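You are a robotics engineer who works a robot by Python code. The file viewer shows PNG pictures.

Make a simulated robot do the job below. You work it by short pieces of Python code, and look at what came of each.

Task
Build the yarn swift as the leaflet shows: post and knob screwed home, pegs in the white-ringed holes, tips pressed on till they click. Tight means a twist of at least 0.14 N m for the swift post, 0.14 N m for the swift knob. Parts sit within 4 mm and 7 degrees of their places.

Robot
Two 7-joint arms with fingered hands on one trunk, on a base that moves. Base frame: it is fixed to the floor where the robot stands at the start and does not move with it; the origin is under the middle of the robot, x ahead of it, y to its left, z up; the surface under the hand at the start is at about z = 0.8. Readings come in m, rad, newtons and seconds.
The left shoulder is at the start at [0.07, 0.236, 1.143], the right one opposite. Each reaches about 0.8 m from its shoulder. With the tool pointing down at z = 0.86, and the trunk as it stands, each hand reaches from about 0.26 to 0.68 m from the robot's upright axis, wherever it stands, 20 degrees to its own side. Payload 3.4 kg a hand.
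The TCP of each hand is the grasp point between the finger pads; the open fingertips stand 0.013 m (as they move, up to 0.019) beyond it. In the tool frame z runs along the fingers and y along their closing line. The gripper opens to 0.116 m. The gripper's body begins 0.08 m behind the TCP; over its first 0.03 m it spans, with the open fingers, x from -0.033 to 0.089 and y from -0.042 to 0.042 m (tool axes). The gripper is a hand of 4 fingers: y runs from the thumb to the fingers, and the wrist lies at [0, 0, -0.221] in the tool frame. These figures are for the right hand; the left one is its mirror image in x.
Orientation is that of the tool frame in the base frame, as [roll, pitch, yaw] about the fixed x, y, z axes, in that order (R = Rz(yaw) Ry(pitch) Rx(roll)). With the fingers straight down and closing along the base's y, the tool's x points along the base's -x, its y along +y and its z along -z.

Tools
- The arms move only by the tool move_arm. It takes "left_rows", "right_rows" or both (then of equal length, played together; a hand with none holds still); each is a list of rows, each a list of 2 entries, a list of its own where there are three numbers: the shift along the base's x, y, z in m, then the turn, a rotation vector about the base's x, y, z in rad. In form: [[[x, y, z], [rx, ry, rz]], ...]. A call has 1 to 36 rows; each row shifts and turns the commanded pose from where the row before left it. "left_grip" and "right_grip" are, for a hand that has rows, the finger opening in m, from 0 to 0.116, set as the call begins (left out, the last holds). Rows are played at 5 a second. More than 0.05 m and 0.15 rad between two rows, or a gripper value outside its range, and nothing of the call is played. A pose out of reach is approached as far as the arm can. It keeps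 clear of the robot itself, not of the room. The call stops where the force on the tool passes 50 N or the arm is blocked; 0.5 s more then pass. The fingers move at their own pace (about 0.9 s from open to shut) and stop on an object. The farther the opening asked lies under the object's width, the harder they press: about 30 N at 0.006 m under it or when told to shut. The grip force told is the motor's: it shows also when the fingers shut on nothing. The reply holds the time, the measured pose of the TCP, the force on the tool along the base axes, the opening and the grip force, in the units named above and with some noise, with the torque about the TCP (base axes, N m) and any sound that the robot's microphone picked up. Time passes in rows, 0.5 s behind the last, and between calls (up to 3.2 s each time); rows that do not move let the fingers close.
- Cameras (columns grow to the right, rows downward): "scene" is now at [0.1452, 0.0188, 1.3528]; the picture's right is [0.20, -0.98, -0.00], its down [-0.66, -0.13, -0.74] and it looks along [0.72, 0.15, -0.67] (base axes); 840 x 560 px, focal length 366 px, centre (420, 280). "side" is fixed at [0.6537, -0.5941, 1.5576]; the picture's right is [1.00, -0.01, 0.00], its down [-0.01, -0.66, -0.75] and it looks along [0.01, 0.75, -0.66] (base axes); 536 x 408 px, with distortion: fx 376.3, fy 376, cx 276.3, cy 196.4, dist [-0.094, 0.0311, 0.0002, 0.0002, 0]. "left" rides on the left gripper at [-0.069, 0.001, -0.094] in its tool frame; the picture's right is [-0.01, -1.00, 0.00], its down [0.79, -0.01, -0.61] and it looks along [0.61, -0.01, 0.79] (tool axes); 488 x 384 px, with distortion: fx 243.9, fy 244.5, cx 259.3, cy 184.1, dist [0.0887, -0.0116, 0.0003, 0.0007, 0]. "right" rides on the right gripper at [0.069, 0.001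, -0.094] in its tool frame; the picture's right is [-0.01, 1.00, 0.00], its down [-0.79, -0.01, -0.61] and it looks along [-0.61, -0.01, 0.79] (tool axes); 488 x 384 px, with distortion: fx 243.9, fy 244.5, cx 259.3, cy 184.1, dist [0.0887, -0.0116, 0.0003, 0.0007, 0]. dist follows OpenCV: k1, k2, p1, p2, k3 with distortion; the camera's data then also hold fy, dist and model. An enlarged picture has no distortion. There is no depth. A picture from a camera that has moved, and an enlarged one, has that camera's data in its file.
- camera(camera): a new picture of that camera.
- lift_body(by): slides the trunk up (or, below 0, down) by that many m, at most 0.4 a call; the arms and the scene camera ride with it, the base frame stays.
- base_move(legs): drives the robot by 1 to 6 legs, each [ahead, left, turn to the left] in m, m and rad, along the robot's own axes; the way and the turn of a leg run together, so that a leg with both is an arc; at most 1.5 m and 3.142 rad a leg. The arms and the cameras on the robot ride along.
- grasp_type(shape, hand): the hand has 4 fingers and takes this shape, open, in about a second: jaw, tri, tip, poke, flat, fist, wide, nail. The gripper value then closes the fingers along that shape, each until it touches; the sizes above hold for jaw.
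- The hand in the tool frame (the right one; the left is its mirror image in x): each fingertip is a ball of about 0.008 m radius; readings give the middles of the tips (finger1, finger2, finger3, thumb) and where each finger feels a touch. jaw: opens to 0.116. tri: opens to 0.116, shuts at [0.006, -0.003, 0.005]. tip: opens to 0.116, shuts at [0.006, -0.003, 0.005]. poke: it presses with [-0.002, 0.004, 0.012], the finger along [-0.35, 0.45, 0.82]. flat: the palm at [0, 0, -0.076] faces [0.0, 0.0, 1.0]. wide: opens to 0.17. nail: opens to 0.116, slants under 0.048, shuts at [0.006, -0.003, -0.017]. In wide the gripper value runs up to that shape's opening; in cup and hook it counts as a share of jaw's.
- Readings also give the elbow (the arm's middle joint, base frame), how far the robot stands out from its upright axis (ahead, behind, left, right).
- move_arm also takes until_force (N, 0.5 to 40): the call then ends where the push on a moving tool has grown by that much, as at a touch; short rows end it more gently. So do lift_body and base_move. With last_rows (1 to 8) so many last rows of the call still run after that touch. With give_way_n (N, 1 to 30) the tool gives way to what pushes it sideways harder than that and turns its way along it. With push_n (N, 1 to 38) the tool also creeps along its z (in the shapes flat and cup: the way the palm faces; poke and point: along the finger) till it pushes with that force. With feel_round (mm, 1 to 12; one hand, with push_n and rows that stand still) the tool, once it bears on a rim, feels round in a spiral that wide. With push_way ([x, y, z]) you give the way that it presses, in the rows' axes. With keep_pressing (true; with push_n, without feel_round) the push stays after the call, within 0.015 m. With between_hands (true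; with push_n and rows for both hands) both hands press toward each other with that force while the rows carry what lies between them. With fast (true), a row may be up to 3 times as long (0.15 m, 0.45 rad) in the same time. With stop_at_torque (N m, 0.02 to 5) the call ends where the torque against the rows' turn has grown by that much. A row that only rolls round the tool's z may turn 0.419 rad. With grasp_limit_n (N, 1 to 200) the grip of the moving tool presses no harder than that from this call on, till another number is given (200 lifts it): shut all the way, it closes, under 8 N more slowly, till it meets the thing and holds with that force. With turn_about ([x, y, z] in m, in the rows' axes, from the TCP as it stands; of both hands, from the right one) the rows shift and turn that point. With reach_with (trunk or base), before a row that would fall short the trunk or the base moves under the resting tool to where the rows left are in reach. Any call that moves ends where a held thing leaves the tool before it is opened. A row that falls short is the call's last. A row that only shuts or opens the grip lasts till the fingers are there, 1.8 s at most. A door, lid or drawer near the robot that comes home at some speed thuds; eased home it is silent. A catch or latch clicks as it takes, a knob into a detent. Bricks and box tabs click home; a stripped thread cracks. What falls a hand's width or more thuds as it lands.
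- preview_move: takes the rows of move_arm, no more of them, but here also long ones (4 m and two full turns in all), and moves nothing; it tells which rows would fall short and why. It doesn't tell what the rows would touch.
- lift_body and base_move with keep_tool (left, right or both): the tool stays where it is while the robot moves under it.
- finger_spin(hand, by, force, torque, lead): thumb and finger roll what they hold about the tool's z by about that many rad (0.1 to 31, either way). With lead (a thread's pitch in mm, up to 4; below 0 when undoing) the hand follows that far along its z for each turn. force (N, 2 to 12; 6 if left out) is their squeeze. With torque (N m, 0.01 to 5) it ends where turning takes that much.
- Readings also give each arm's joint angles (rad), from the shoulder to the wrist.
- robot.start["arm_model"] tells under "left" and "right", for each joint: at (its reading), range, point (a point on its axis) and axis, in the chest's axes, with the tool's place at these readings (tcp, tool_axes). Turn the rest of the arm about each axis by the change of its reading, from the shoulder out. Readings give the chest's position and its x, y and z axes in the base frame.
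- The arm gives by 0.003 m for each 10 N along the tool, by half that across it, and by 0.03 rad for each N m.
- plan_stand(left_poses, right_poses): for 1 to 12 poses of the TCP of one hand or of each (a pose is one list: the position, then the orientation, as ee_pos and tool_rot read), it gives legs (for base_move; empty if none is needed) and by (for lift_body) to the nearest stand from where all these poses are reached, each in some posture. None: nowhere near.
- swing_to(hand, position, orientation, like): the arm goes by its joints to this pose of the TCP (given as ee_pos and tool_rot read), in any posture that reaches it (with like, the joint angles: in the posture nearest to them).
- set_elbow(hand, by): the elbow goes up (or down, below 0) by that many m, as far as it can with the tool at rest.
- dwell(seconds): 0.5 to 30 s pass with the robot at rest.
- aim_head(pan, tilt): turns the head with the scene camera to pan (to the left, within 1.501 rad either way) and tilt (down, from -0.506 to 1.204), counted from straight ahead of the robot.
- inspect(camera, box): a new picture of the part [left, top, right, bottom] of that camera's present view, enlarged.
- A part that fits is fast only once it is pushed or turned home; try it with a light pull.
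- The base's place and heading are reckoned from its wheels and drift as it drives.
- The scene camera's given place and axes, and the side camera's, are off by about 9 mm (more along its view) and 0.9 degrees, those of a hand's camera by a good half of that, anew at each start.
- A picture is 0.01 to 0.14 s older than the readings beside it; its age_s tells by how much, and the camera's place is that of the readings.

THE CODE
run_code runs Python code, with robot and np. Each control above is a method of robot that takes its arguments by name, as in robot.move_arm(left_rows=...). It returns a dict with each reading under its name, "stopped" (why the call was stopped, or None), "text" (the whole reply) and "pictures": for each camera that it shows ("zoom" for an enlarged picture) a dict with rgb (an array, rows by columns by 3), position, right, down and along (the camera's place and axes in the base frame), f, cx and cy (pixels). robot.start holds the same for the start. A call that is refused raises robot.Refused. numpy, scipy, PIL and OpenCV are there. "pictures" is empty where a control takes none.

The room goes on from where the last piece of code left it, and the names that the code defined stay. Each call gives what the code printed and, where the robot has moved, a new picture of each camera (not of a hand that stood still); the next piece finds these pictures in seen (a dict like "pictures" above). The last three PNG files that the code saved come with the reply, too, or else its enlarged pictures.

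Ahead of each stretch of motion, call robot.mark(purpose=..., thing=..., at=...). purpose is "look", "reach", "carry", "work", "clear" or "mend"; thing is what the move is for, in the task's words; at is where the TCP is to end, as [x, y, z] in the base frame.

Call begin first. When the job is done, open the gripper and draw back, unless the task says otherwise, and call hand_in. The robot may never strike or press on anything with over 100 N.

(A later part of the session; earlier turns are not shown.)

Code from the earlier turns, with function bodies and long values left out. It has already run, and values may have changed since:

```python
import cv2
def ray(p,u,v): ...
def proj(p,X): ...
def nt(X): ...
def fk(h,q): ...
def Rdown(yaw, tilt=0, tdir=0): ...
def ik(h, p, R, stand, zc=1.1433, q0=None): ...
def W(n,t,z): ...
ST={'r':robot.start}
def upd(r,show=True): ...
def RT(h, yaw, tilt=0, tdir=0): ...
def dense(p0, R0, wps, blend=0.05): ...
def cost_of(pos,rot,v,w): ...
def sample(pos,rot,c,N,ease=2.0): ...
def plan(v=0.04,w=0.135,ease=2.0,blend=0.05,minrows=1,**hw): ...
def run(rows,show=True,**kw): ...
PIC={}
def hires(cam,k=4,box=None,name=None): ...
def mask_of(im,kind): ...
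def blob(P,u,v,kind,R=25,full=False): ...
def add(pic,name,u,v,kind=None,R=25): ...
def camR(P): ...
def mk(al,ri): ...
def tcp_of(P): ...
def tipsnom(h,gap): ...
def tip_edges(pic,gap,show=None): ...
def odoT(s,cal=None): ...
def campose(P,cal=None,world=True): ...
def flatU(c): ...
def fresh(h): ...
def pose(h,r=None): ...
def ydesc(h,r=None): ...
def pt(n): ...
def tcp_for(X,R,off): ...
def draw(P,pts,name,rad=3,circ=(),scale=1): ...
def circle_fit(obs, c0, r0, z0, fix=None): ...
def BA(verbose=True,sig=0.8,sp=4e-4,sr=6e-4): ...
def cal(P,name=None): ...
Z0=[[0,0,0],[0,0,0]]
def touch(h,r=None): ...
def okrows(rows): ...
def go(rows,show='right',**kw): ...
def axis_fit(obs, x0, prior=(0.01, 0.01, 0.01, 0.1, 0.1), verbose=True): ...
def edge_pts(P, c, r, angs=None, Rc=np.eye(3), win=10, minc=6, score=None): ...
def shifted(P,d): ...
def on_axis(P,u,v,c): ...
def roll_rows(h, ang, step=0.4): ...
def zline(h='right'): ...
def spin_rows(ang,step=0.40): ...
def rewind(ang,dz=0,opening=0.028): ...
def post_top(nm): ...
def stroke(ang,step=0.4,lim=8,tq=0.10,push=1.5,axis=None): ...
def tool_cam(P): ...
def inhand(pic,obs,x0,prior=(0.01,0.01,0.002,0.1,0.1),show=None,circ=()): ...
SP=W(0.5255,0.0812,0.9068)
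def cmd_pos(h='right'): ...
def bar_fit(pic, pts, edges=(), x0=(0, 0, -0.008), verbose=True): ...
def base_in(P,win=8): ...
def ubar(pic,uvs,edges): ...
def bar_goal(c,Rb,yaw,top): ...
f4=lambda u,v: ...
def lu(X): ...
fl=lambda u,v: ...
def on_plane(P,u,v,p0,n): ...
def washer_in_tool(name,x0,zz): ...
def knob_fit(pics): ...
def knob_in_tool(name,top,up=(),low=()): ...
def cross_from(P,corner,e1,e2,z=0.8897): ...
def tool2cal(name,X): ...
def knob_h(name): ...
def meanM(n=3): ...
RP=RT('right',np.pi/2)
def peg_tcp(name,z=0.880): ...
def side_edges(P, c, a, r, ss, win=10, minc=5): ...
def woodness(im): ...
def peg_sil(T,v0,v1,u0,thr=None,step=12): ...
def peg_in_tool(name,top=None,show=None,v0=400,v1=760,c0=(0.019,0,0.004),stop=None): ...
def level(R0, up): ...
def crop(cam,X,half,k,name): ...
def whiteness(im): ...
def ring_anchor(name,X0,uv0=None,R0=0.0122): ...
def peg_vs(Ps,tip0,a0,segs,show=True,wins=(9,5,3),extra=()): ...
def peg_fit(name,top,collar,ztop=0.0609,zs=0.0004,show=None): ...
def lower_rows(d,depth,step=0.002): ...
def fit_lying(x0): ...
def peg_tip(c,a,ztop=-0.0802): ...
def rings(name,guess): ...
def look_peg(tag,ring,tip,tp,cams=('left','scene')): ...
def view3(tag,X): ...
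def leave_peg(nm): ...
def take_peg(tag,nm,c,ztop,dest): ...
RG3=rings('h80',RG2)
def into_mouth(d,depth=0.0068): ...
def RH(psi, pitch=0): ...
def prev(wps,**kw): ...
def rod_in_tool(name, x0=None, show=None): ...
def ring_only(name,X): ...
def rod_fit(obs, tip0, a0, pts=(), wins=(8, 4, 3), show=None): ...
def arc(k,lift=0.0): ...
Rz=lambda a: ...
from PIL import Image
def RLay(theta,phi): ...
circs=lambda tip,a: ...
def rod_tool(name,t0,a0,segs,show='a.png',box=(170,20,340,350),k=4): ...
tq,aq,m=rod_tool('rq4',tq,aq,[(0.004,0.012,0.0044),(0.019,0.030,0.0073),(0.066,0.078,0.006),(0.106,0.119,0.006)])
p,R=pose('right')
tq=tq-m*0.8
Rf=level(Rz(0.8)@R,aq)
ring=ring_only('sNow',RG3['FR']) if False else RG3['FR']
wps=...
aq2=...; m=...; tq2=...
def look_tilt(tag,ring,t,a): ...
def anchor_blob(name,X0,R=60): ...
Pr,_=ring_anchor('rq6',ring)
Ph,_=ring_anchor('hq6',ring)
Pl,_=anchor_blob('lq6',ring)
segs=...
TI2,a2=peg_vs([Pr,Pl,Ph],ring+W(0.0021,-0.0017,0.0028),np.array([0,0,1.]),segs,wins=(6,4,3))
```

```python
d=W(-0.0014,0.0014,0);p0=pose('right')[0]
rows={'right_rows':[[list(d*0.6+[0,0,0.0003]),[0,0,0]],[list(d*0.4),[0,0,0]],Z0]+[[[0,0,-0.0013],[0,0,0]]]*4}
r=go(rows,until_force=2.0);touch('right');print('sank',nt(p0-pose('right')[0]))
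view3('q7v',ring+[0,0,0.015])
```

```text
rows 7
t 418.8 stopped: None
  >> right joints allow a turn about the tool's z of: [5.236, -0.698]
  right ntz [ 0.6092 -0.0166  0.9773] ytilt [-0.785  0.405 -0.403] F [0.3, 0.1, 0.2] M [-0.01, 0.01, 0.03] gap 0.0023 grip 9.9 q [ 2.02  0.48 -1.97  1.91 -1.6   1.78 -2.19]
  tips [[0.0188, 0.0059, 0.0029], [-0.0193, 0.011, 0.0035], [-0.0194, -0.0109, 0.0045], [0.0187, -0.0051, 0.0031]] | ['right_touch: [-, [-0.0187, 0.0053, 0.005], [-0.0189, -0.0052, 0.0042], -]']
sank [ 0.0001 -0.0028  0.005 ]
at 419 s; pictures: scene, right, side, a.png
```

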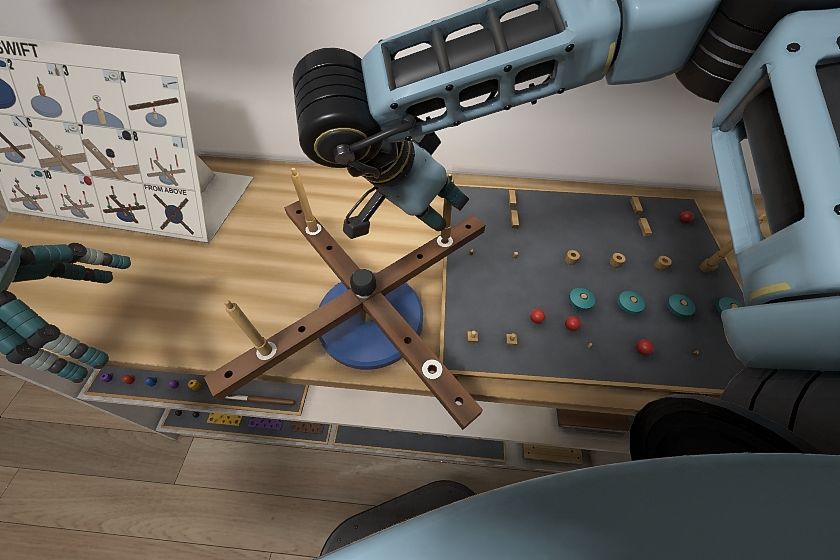

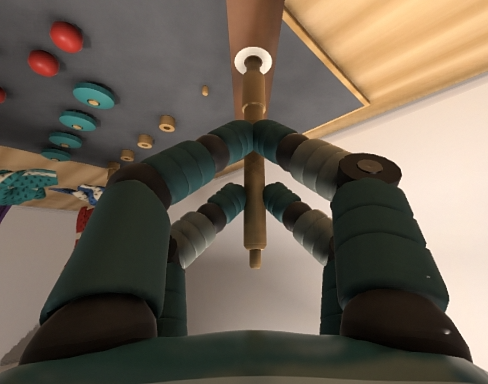

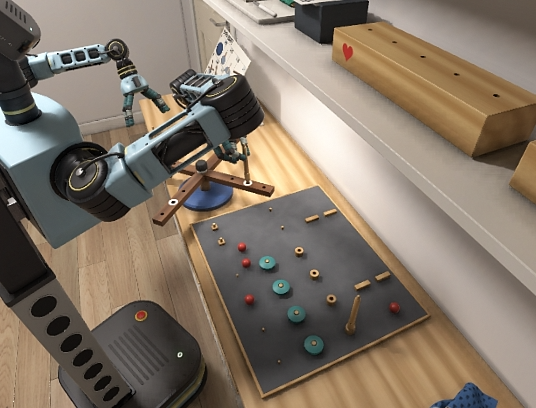

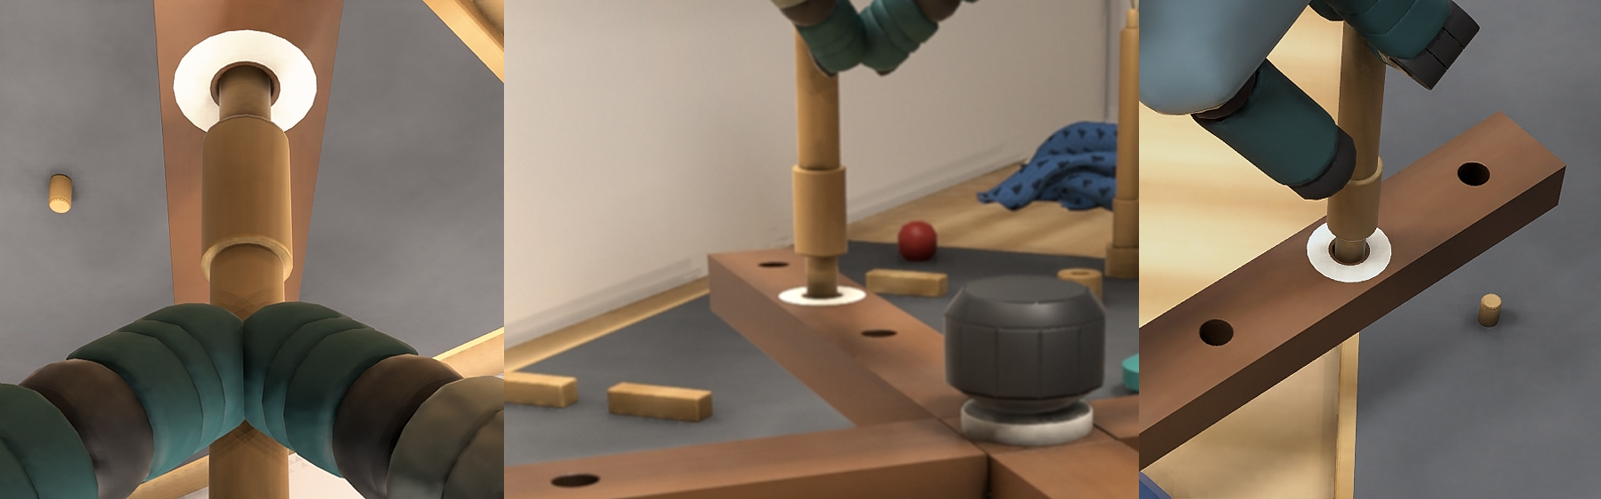

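```python
p0=pose('right')[0]
r=go({'right_rows':[[[0,0,-0.0025],[0,0,0]]]*4+[[[0,0,-0.002],[0,0,0]]]},until_force=2.0);touch('right');print('sank',nt(p0-pose('right')[0]))
view3('q8v',ring+[0,0,0.015])
```

```text
rows 5
t 420.1 stopped: None
  >> right joints allow a turn about the tool's z of: [5.236, -0.698]
  right ntz [ 0.6104 -0.0166  0.9655] ytilt [-0.785  0.405 -0.403] F [-0.2, -0.4, -0.5] M [-0.01, -0.01, -0.01] gap 0.0023 grip 10.6 q [ 2.    0.48 -1.99  1.92 -1.62  1.76 -2.18]
  tips [[0.0188, 0.0059, 0.0029], [-0.0193, 0.011, 0.0035], [-0.0194, -0.0109, 0.0045], [0.0187, -0.0051, 0.0031]] | ['right_touch: [-, [-0.019, 0.0063, 0.0052], [-0.0184, -0.0057, 0.0041], -]']
sank [0.0006 0.0017 0.0103]
at 420 s; pictures: scene, right, side, a.png
```

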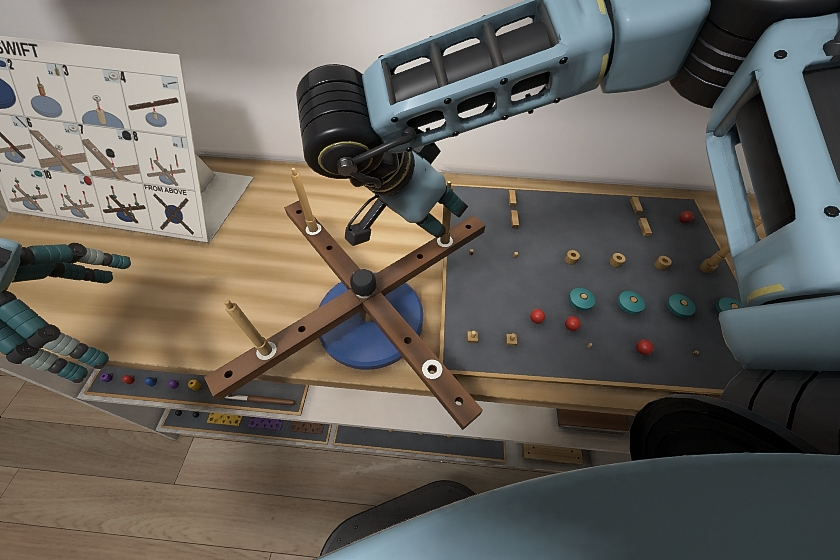

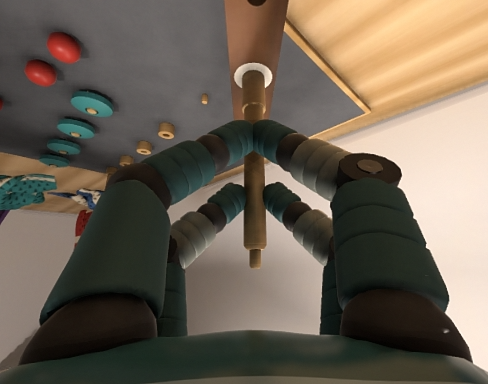

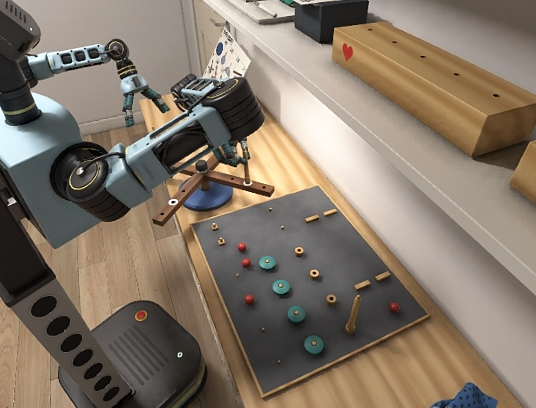

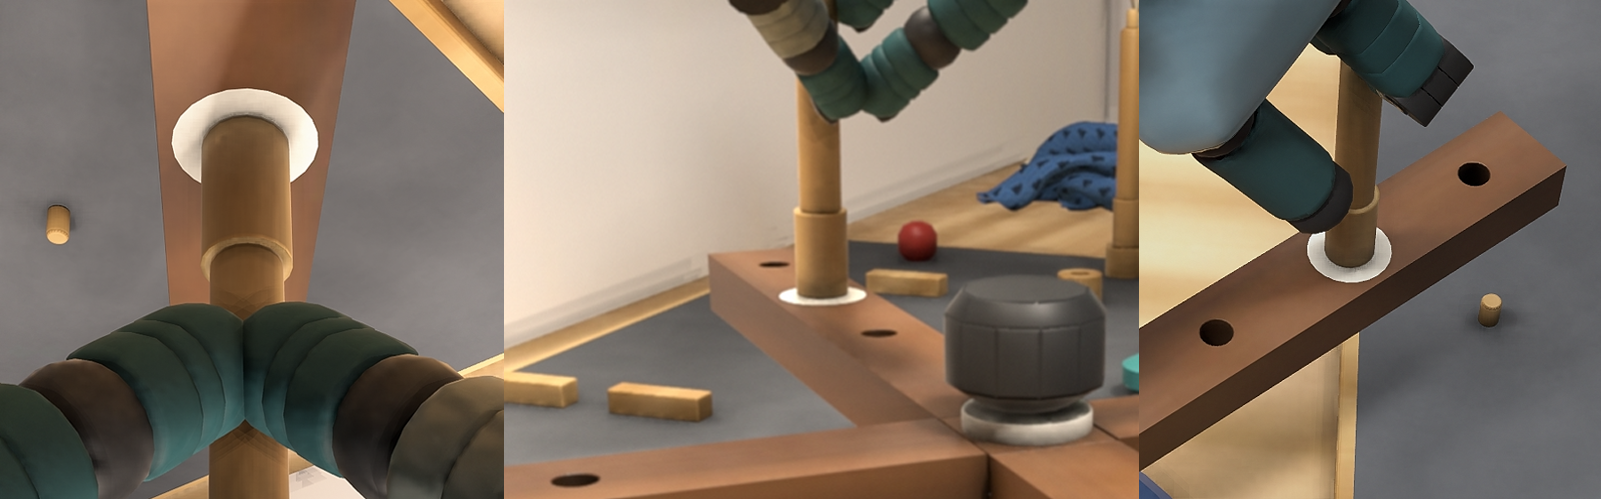

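```python
p,R=pose('right')
g4=peg_tcp('peg4',0.8665);print(nt(g4))
def lean(R_,tilt): return R_
wps=[(p-R[:,2]*0.062+[0,0,0.008],R,0.02),(W(0.555,-0.10,1.025),RT('right',4.5,0.25,-0.6),0.05),(W(0.585,-0.25,0.985),RT('right',3.0),0.06),(g4+W(-0.005,0.11,0.075),RT('right',1.65),0.04),(g4+W(0,0.03,0.025),RP,0.02),(g4,RP)]
prev([w_[:2] for w_ in wps])
for yw in (1.5,1.75,2.0,2.4):
    Q=RT('right',yw);print(yw);prev([w_[:2] for w_ in wps]+[(W(0.60,-0.30,0.96),RP),(tcp_for(RG3['NR']+[0,0,0.02],Q,[0.019,0,0.054]),Q),(tcp_for(RG3['NR']-[0,0,0.016],Q,[0.019,0,0.054]),Q)])
```

```text
[ 0.6656 -0.4852  0.8665]
every row is in reach
right fingertips at the last pose, as now bent (base frame): [[0.806, -0.201, 0.863], [0.786, -0.168, 0.862], [0.807, -0.159, 0.862], [0.816, -0.197, 0.863]]
1.5
every row is in reach
right fingertips at the last pose, as now bent (base frame): [[0.382, 0.145, 0.924], [0.365, 0.179, 0.923], [0.386, 0.186, 0.923], [0.393, 0.148, 0.924]]
1.75
every row is in reach
right fingertips at the last pose, as now bent (base frame): [[0.383, 0.143, 0.924], [0.358, 0.172, 0.923], [0.376, 0.184, 0.923], [0.392, 0.149, 0.924]]
2.0
right hand would fall short: row 8 (row 8: joint 4 at its end (1 is at the shoulder); short by 0.155 m and 0.192 rad; another posture of the arm reaches the last pose; with reach_with the robot looks for a place from which the rows are in reach)
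right fingertips at the last pose, as now bent (base frame): [[0.384, 0.142, 0.924], [0.352, 0.164, 0.923], [0.367, 0.18, 0.923], [0.391, 0.15, 0.924]]
2.4
right hand would fall short: row 8, 9 (row 8: joint 4 at its end (1 is at the shoulder); short by 0.175 m and 0.419 rad; another posture of the arm reaches the last pose; with reach_with the robot looks for a place from which the rows are in reach)
right fingertips at the last pose, as now bent (base frame): [[0.386, 0.141, 0.924], [0.348, 0.149, 0.923], [0.356, 0.17, 0.923], [0.39, 0.151, 0.924]]
at 420 s; pictures: scene, side
```

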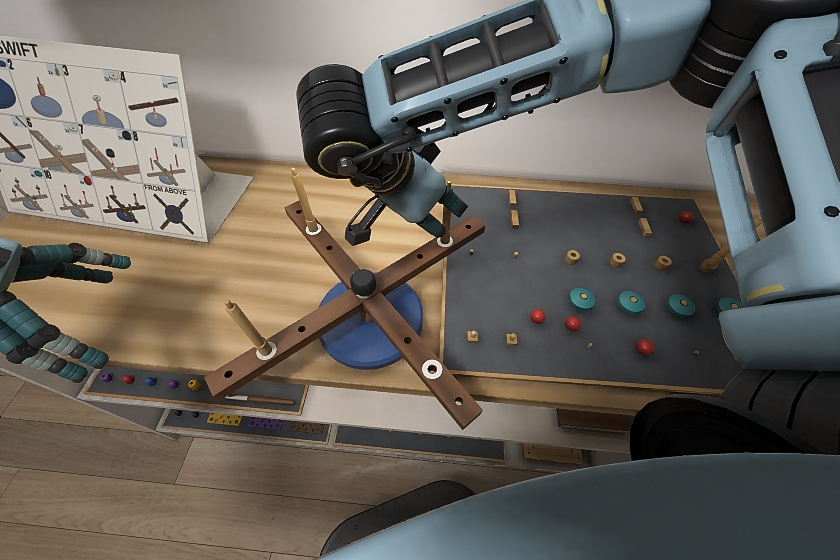

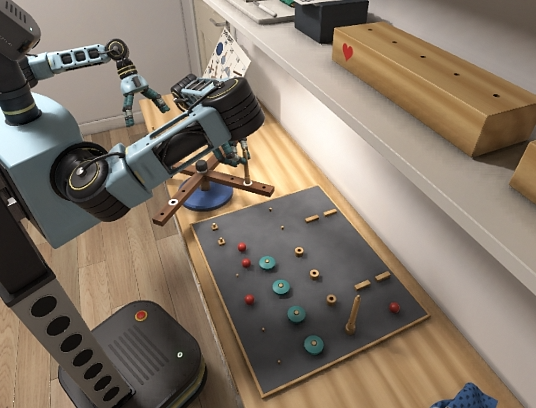

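```python
def hand_pts(g):
    Q=[]
    for sx in (-1,1):
        for sy in (-1,1):
            y0=g/2+0.008;y1=0.040+g*0.2
            for k in np.linspace(0,1,5): Q.append([sx*0.019,sy*(y0+(y1-y0)*k),0.005-0.040*k,0.009+0.003*k])
            for k in (0.5,1): Q.append([sx*0.019,sy*(y1+(0.028-y1)*k),-0.035-0.045*k,0.014])
            Q.append([sx*0.018,sy*0.026,-0.097,0.017])
    Q+=[[0,0,-0.1,0.02],[0.069,0.008,-0.098,0.018],[0.069,-0.008,-0.098,0.018],[0.05,0,-0.115,0.015],[0,0,-0.15,0.035],[0,0,-0.221,0.055]]
    return np.array(Q)
def clear(g,pegs,h='right',skip=0,path=None,top=1.009,rad=0.006):
    pp,rr=path or ST['path'][h];H=hand_pts(g);out={}
    if h=='left': H=H*[-1,1,1,1]
    for i in range(skip,len(pp)):
        Rm=rr[i].as_matrix() if hasattr(rr[i],'as_matrix') else rr[i]
        X=pp[i]+H[:,:3]@Rm.T
        for nm,C in pegs.items():
            d=np.hypot(np.linalg.norm(X[:,:2]-C[:2],axis=1),np.maximum(0,X[:,2]-top))-H[:,3]-rad
            if nm not in out or d.min()<out[nm][0]: out[nm]=(round(float(d.min()),3),i)
        N=np.array([nt(x) for x in X]);d=np.hypot(np.maximum(0,0.65-N[:,0]),np.maximum(0,1.27-N[:,2]))-H[:,3]
        if 'shelf' not in out or d.min()<out['shelf'][0]: out['shelf']=(round(float(d.min()),3),i)
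    print(' clear',out);return out
p,R=pose('right')
wps[0]=(p-R[:,2]*0.066+[0,0,0.010],R,0.02)
rows=plan(v=0.04,w=0.14,right=wps);o=clear(0.04,{k:RG3[k] for k in ('FL','FR','NL')})
if min(v[0] for v in o.values())>0.006:
    robot.mark(purpose='clear',thing='peg',at=[float(v) for v in wps[0][0]])
    r=run({'right_rows':[Z0,[list(-R[:,2]*0.002),[0,0,0]]]},'right',right_grip=0.040)
    robot.mark(purpose='reach',thing='peg',at=[float(v) for v in g4])
    r=go(plan(v=0.04,w=0.14,right=wps))
    P=hires('right',4,[170,20,340,350],'r40');Image.fromarray(P['rgb']).save('a.png')
    P=crop('scene',SP+[0,0,0.0],(150,130),2,'h40');Image.fromarray(P['rgb']).save('b.png')
```

```text
clear {'FL': (0.111, 2), 'FR': (0.012, 0), 'NL': (0.125, 3), 'shelf': (0.033, 25)}
t 421.6 stopped: None
  >> right joints allow a turn about the tool's z of: [5.236, -0.698]
  right ntz [ 0.6107 -0.0181  0.9655] ytilt [-0.785  0.405 -0.403] F [0.0, 0.7, 0.3] M [0.01, -0.02, 0.0] gap 0.04 grip 0.1 q [ 2.    0.48 -1.98  1.92 -1.62  1.76 -2.17]
rows 36
t 430.0 stopped: None
  >> right joints allow a turn about the tool's z of: [2.967, -2.967]
  right ntz [ 0.665  -0.4849  0.8686] ytilt [ 1.566 -0.001 -0.004] F [0.2, -1.2, 0.0] M [0.0, 0.01, -0.01] gap 0.04 grip 0.1 q [ 2.19  1.84 -2.17  1.47 -1.73  1.56  0.1 ]
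at 430 s; pictures: scene, right, side, a.png, b.png
```

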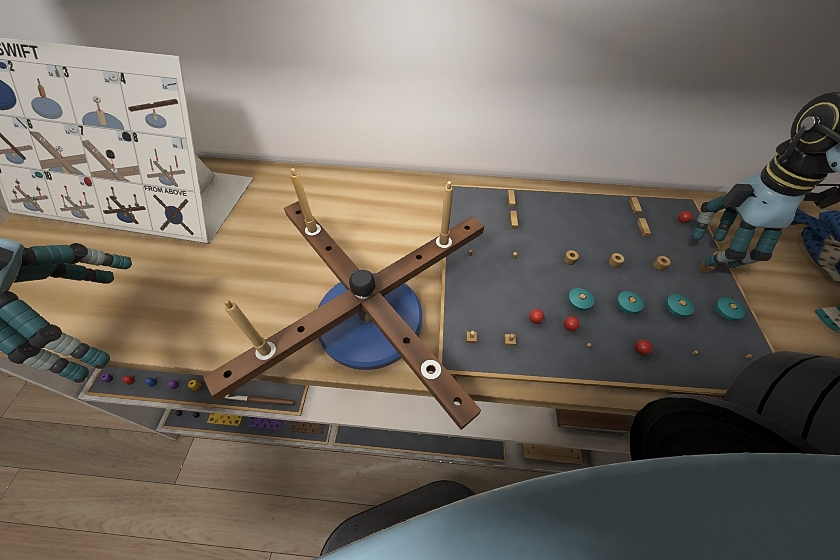

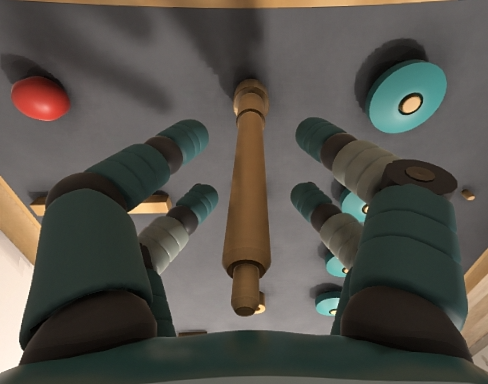

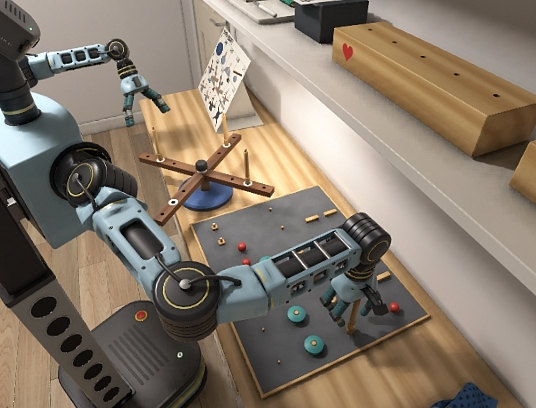

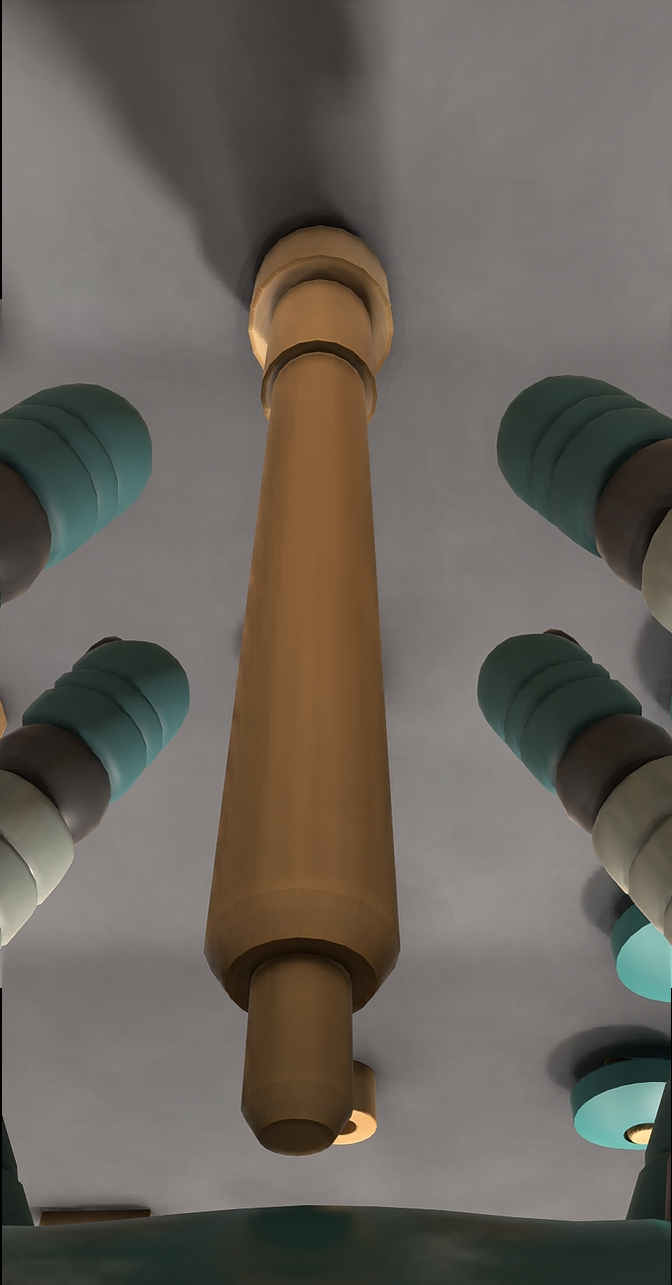

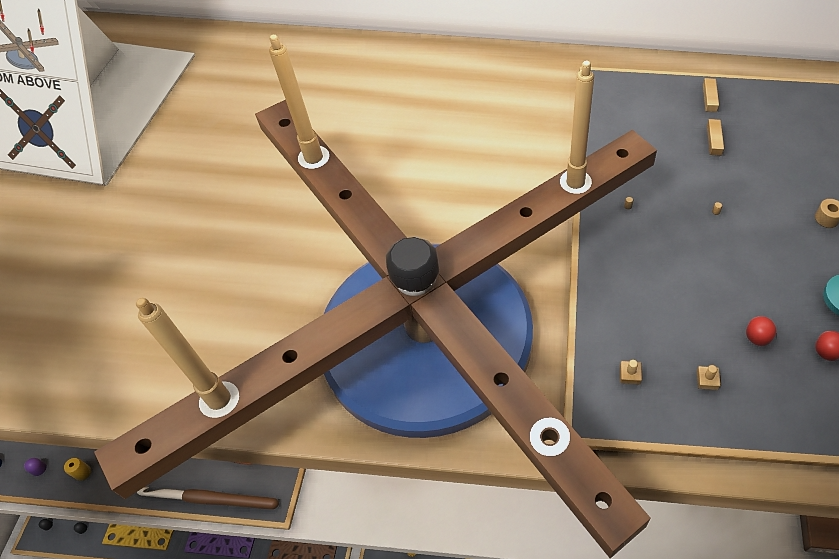

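```python
c,a,st=peg_in_tool('r40',(296,1137),show='a.png',v0=475,v1=900)
ztop=(c+a*st)[2];print('ztop',ztop)
rn=ring_only('h40',RG3['NR']);print(nt(rn),nt(RG3['NR']))
```

```text
peg in tool [ 0.0185 -0.001   0.004 ] up [ 0.0027  0.0033 -1.    ] top s 0.0773 n 72 res mm [0.   0.01 0.02]
ztop -0.07329591980527576
[ 0.4145 -0.0188  0.8897] [ 0.4139 -0.0192  0.8897]
at 430 s; pictures: a.png
```

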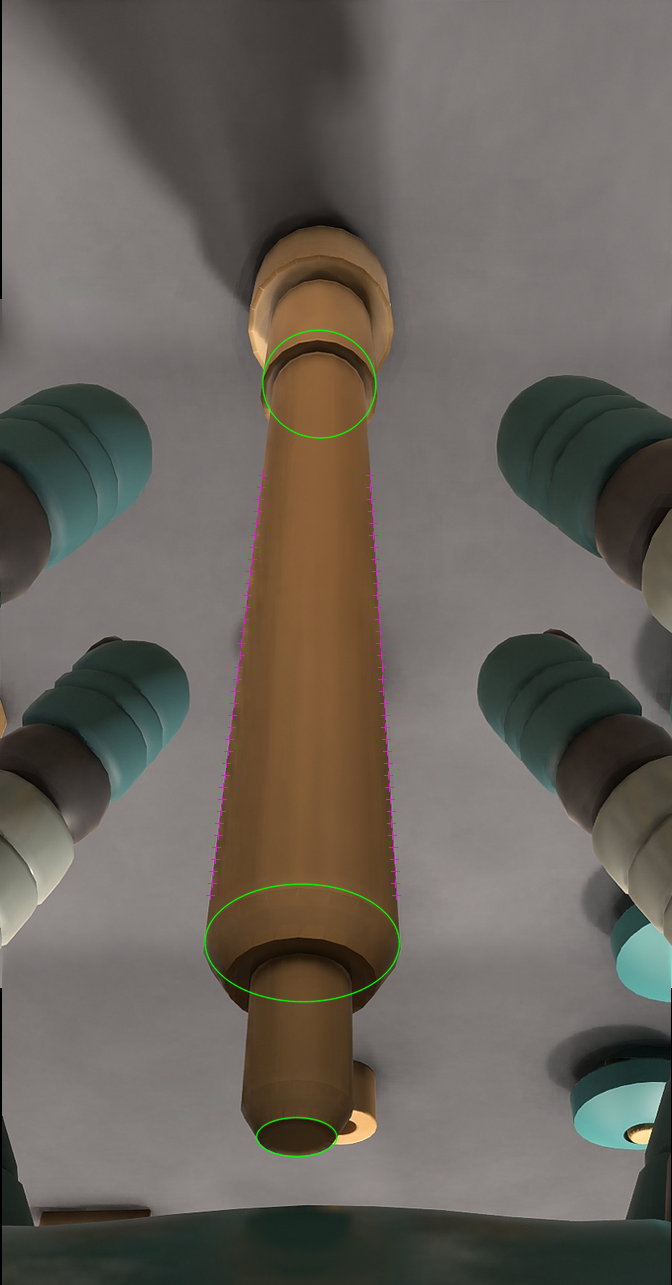

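```python
ring=rn.copy()
c,a,st=take_peg('4','peg',c,ztop,ring)
```

```text
[ 0.0015  0.0005 -0.0064]
t 431.1 stopped: None
  >> right joints allow a turn about the tool's z of: [2.793, -2.967]
  right ntz [ 0.6666 -0.4841  0.8621] ytilt [ 1.566 -0.001 -0.004] F [-0.7, 0.5, 1.0] M [-0.01, 0.02, 0.02] gap 0.0202 grip 0.1 q [ 2.18  1.84 -2.19  1.46 -1.72  1.53  0.1 ]
 peg in tool [ 0.0194 -0.0001  0.004 ] up [ 0.0036  0.004  -1.    ] top s 0.0642 n 72 res mm [0.01 0.02 0.07]
t 433.1 stopped: None
  >> right joints allow a turn about the tool's z of: [2.793, -2.967]
  right ntz [ 0.6664 -0.4841  0.8619] ytilt [ 1.566 -0.001 -0.002] F [-0.8, -0.1, 0.3] M [0.03, 0.04, -0.02] gap 0.0057 grip 9.4 q [ 2.18  1.84 -2.19  1.46 -1.72  1.53  0.1 ]
  tips [[0.0187, 0.0109, 0.0044], [-0.0192, 0.0055, 0.0039], [-0.019, -0.0054, 0.0043], [0.019, -0.0122, 0.0037]] | ['right_mean force: [-0.58, 0.05, 0.57]', 'right_touch: [[0.0191, 0.0058, 0.005], -, -, [0.0196, -0.0055, 0.0035]]']
 peg in tool [ 0.0197 -0.0005  0.004 ] up [ 0.0053  0.0001 -1.    ] top s 0.0642 n 72 res mm [0.02 0.04 0.15]
rows 7
t 434.9 stopped: None
  >> right joints allow a turn about the tool's z of: [2.793, -3.142]
  right ntz [ 0.6607 -0.4583  0.9313] ytilt [ 1.566  0.002 -0.004] F [0.2, 0.3, -0.1] M [-0.03, -0.02, 0.0] gap 0.0055 grip 4.4 q [ 2.18  1.84 -1.98  1.59 -1.73  1.75  0.19]
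  tips [[0.0187, 0.0109, 0.0044], [-0.0194, 0.0056, 0.0046], [-0.019, -0.0054, 0.0043], [0.019, -0.0131, 0.0049]] | ['right_touch: [[0.0203, 0.0055, 0.0047], -, -, [0.0199, -0.0068, 0.0052]]']
 peg in tool [ 0.0198 -0.0011  0.004 ] up [ 0.0026  0.0093 -1.    ] top s 0.0642 n 64 res mm [0.02 0.04 0.15]
at 435 s; pictures: scene, right, side, a.png
```

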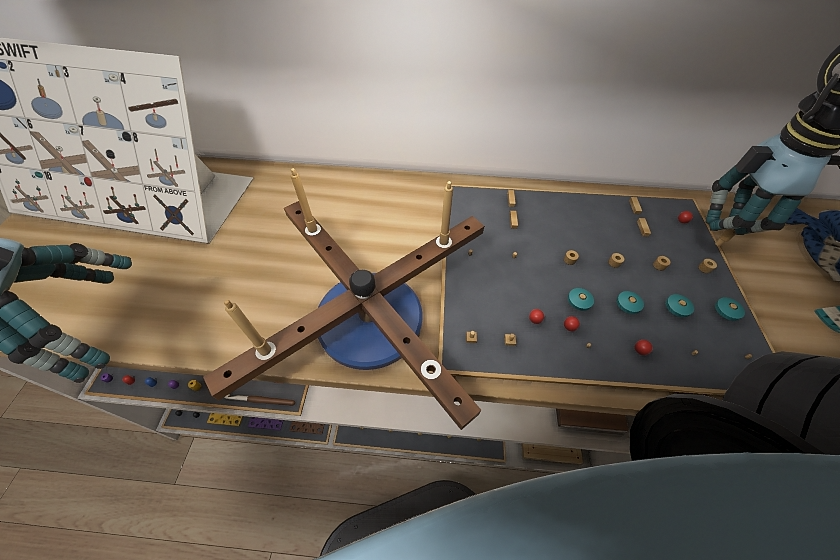

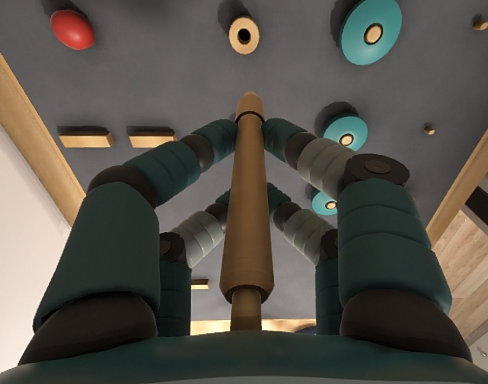

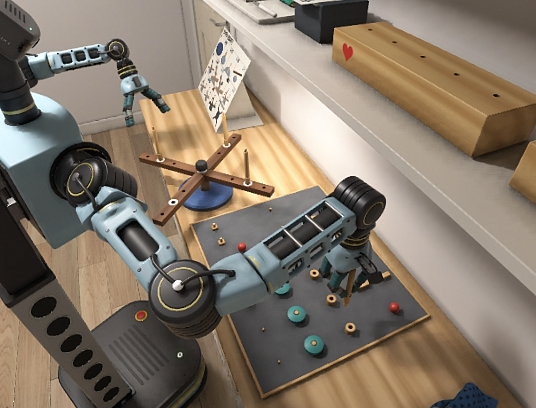

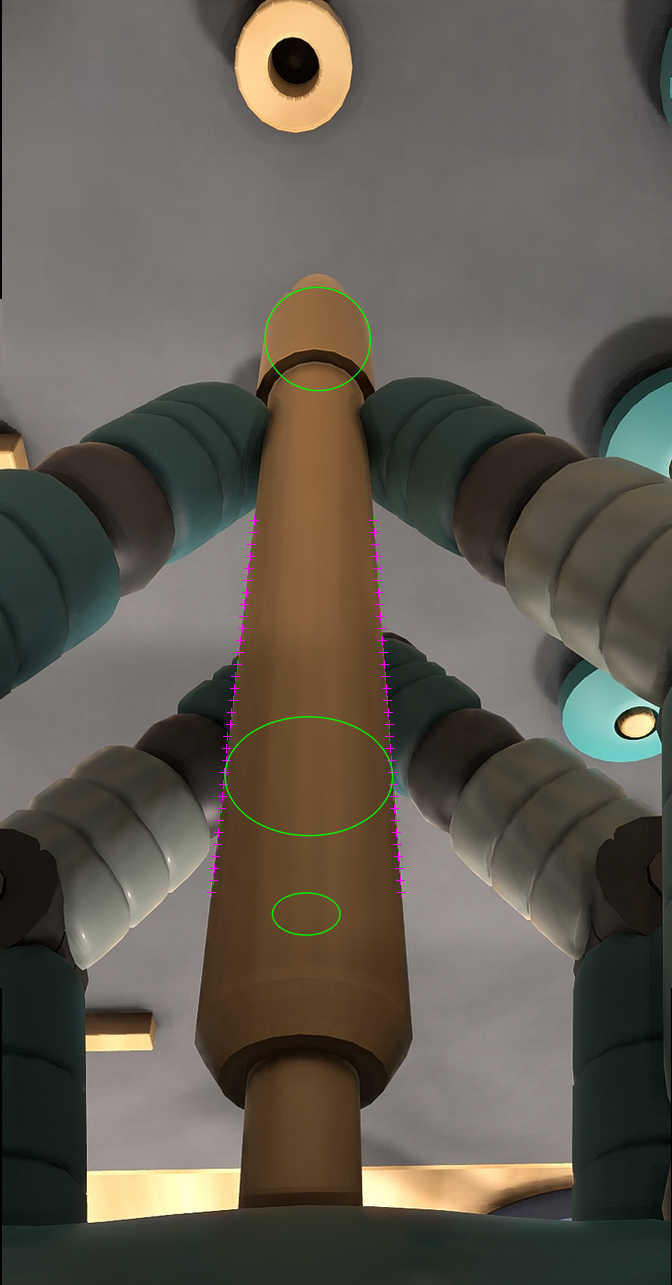

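```python
tip,tp=peg_tip(c,a,-0.0795);print(tip)
RQ=level(RT('right',1.6),a)
hov=tcp_for(ring+[0,0,0.0035],RQ,tip)
wps=[(W(0.575,-0.22,0.962),RP,0.08),(hov+W(0.03,-0.01,0.016),RQ,0.02),(hov,RQ)]
rows=plan(v=0.035,right=wps);clear(0.01,{k:RG3[k] for k in ('FL','FR','NL')})
r=go(rows);touch('right')
hires('right',4,[170,20,340,350],'r4d');c,a,st=peg_in_tool('r4d',v0=520,v1=900)
view3('4v',ring+[0,0,0.015])
```

```text
[ 0.0197 -0.0016  0.0545]
 clear {'FL': (0.213, 16), 'FR': (0.08, 13), 'NL': (0.154, 18), 'shelf': (0.052, 5)}
rows 18
t 439.8 stopped: None
  >> right joints allow a turn about the tool's z of: [1.745, -5.061]
  right ntz [ 0.4107 -0.0003  0.946 ] ytilt [ 1.605 -0.012  0.006] F [0.1, 0.0, -0.1] M [-0.04, 0.01, -0.01] gap 0.0052 grip 4.8 q [ 2.06  0.67 -1.87  2.42 -1.3   1.29  2.04]
  tips [[0.019, 0.0103, 0.005], [-0.0194, 0.0056, 0.0046], [-0.0193, -0.0067, 0.0041], [0.019, -0.0131, 0.0049]] | ['right_touch: [[0.0194, 0.0035, 0.0048], -, -, [0.0198, -0.0089, 0.0053]]']
 peg in tool [ 0.0409 -0.0031  0.004 ] up [-0.3373  0.0325 -0.9408] top s 0.0642 n 64 res mm [0.05 0.66 2.32]
at 440 s; pictures: scene, right, side, a.png
```

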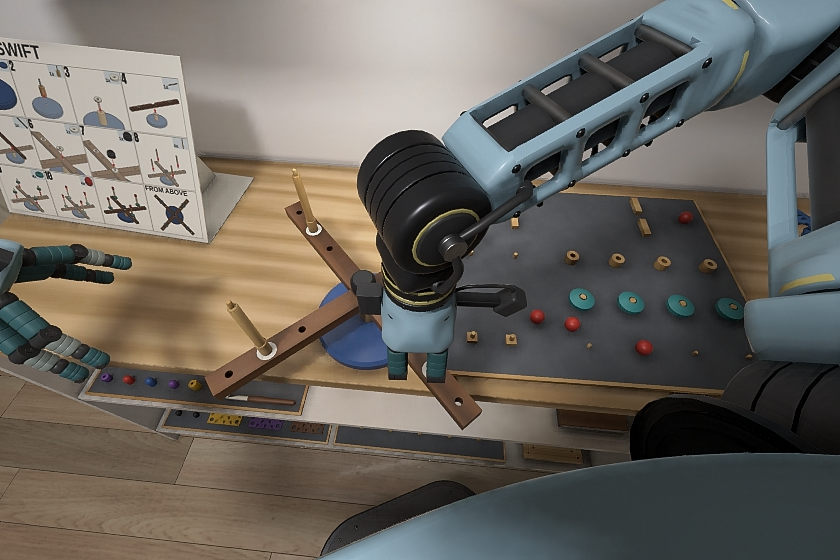

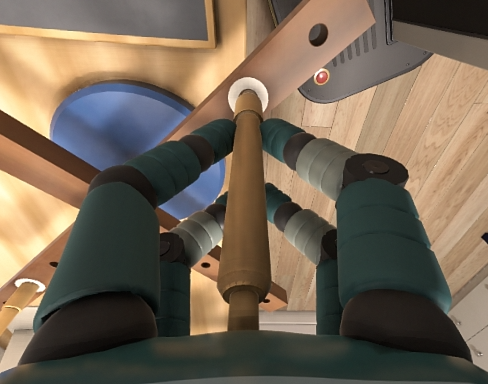

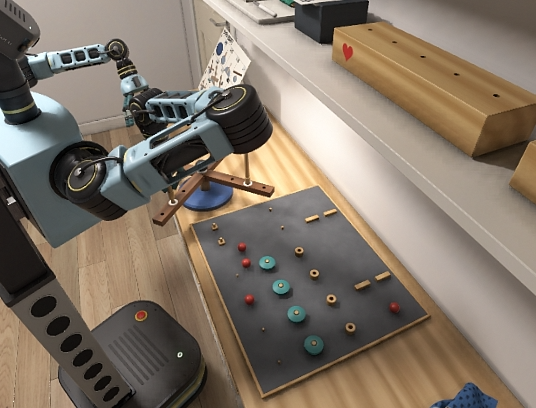

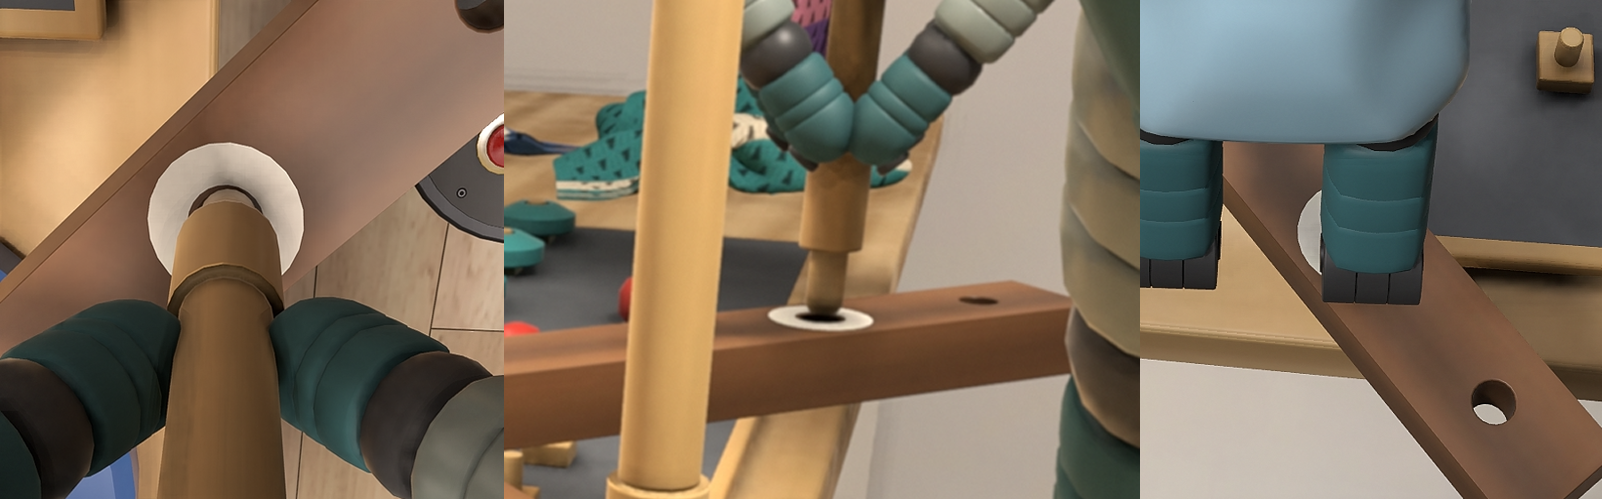

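```python
hires('right',6,[205,55,290,150],'r4e');crop('left',ring+[0,0,0.015],(26,26),6,'l4e');crop('side',ring+[0,0,0.015],(18,18),6,'s4e')
for nm,fn,s in (('r4e','a.png',2),('l4e','b.png',2.5),('s4e','c.png',2.5)):
    Image.fromarray(cv2.resize(PIC[nm]['rgb'],None,fx=s,fy=s,interpolation=cv2.INTER_CUBIC)).save(fn);print(PIC[nm]['rgb'].shape)
```

```text
(560, 507, 3)
(379, 482, 3)
(421, 553, 3)
at 440 s; pictures: a.png, b.png, c.png
```

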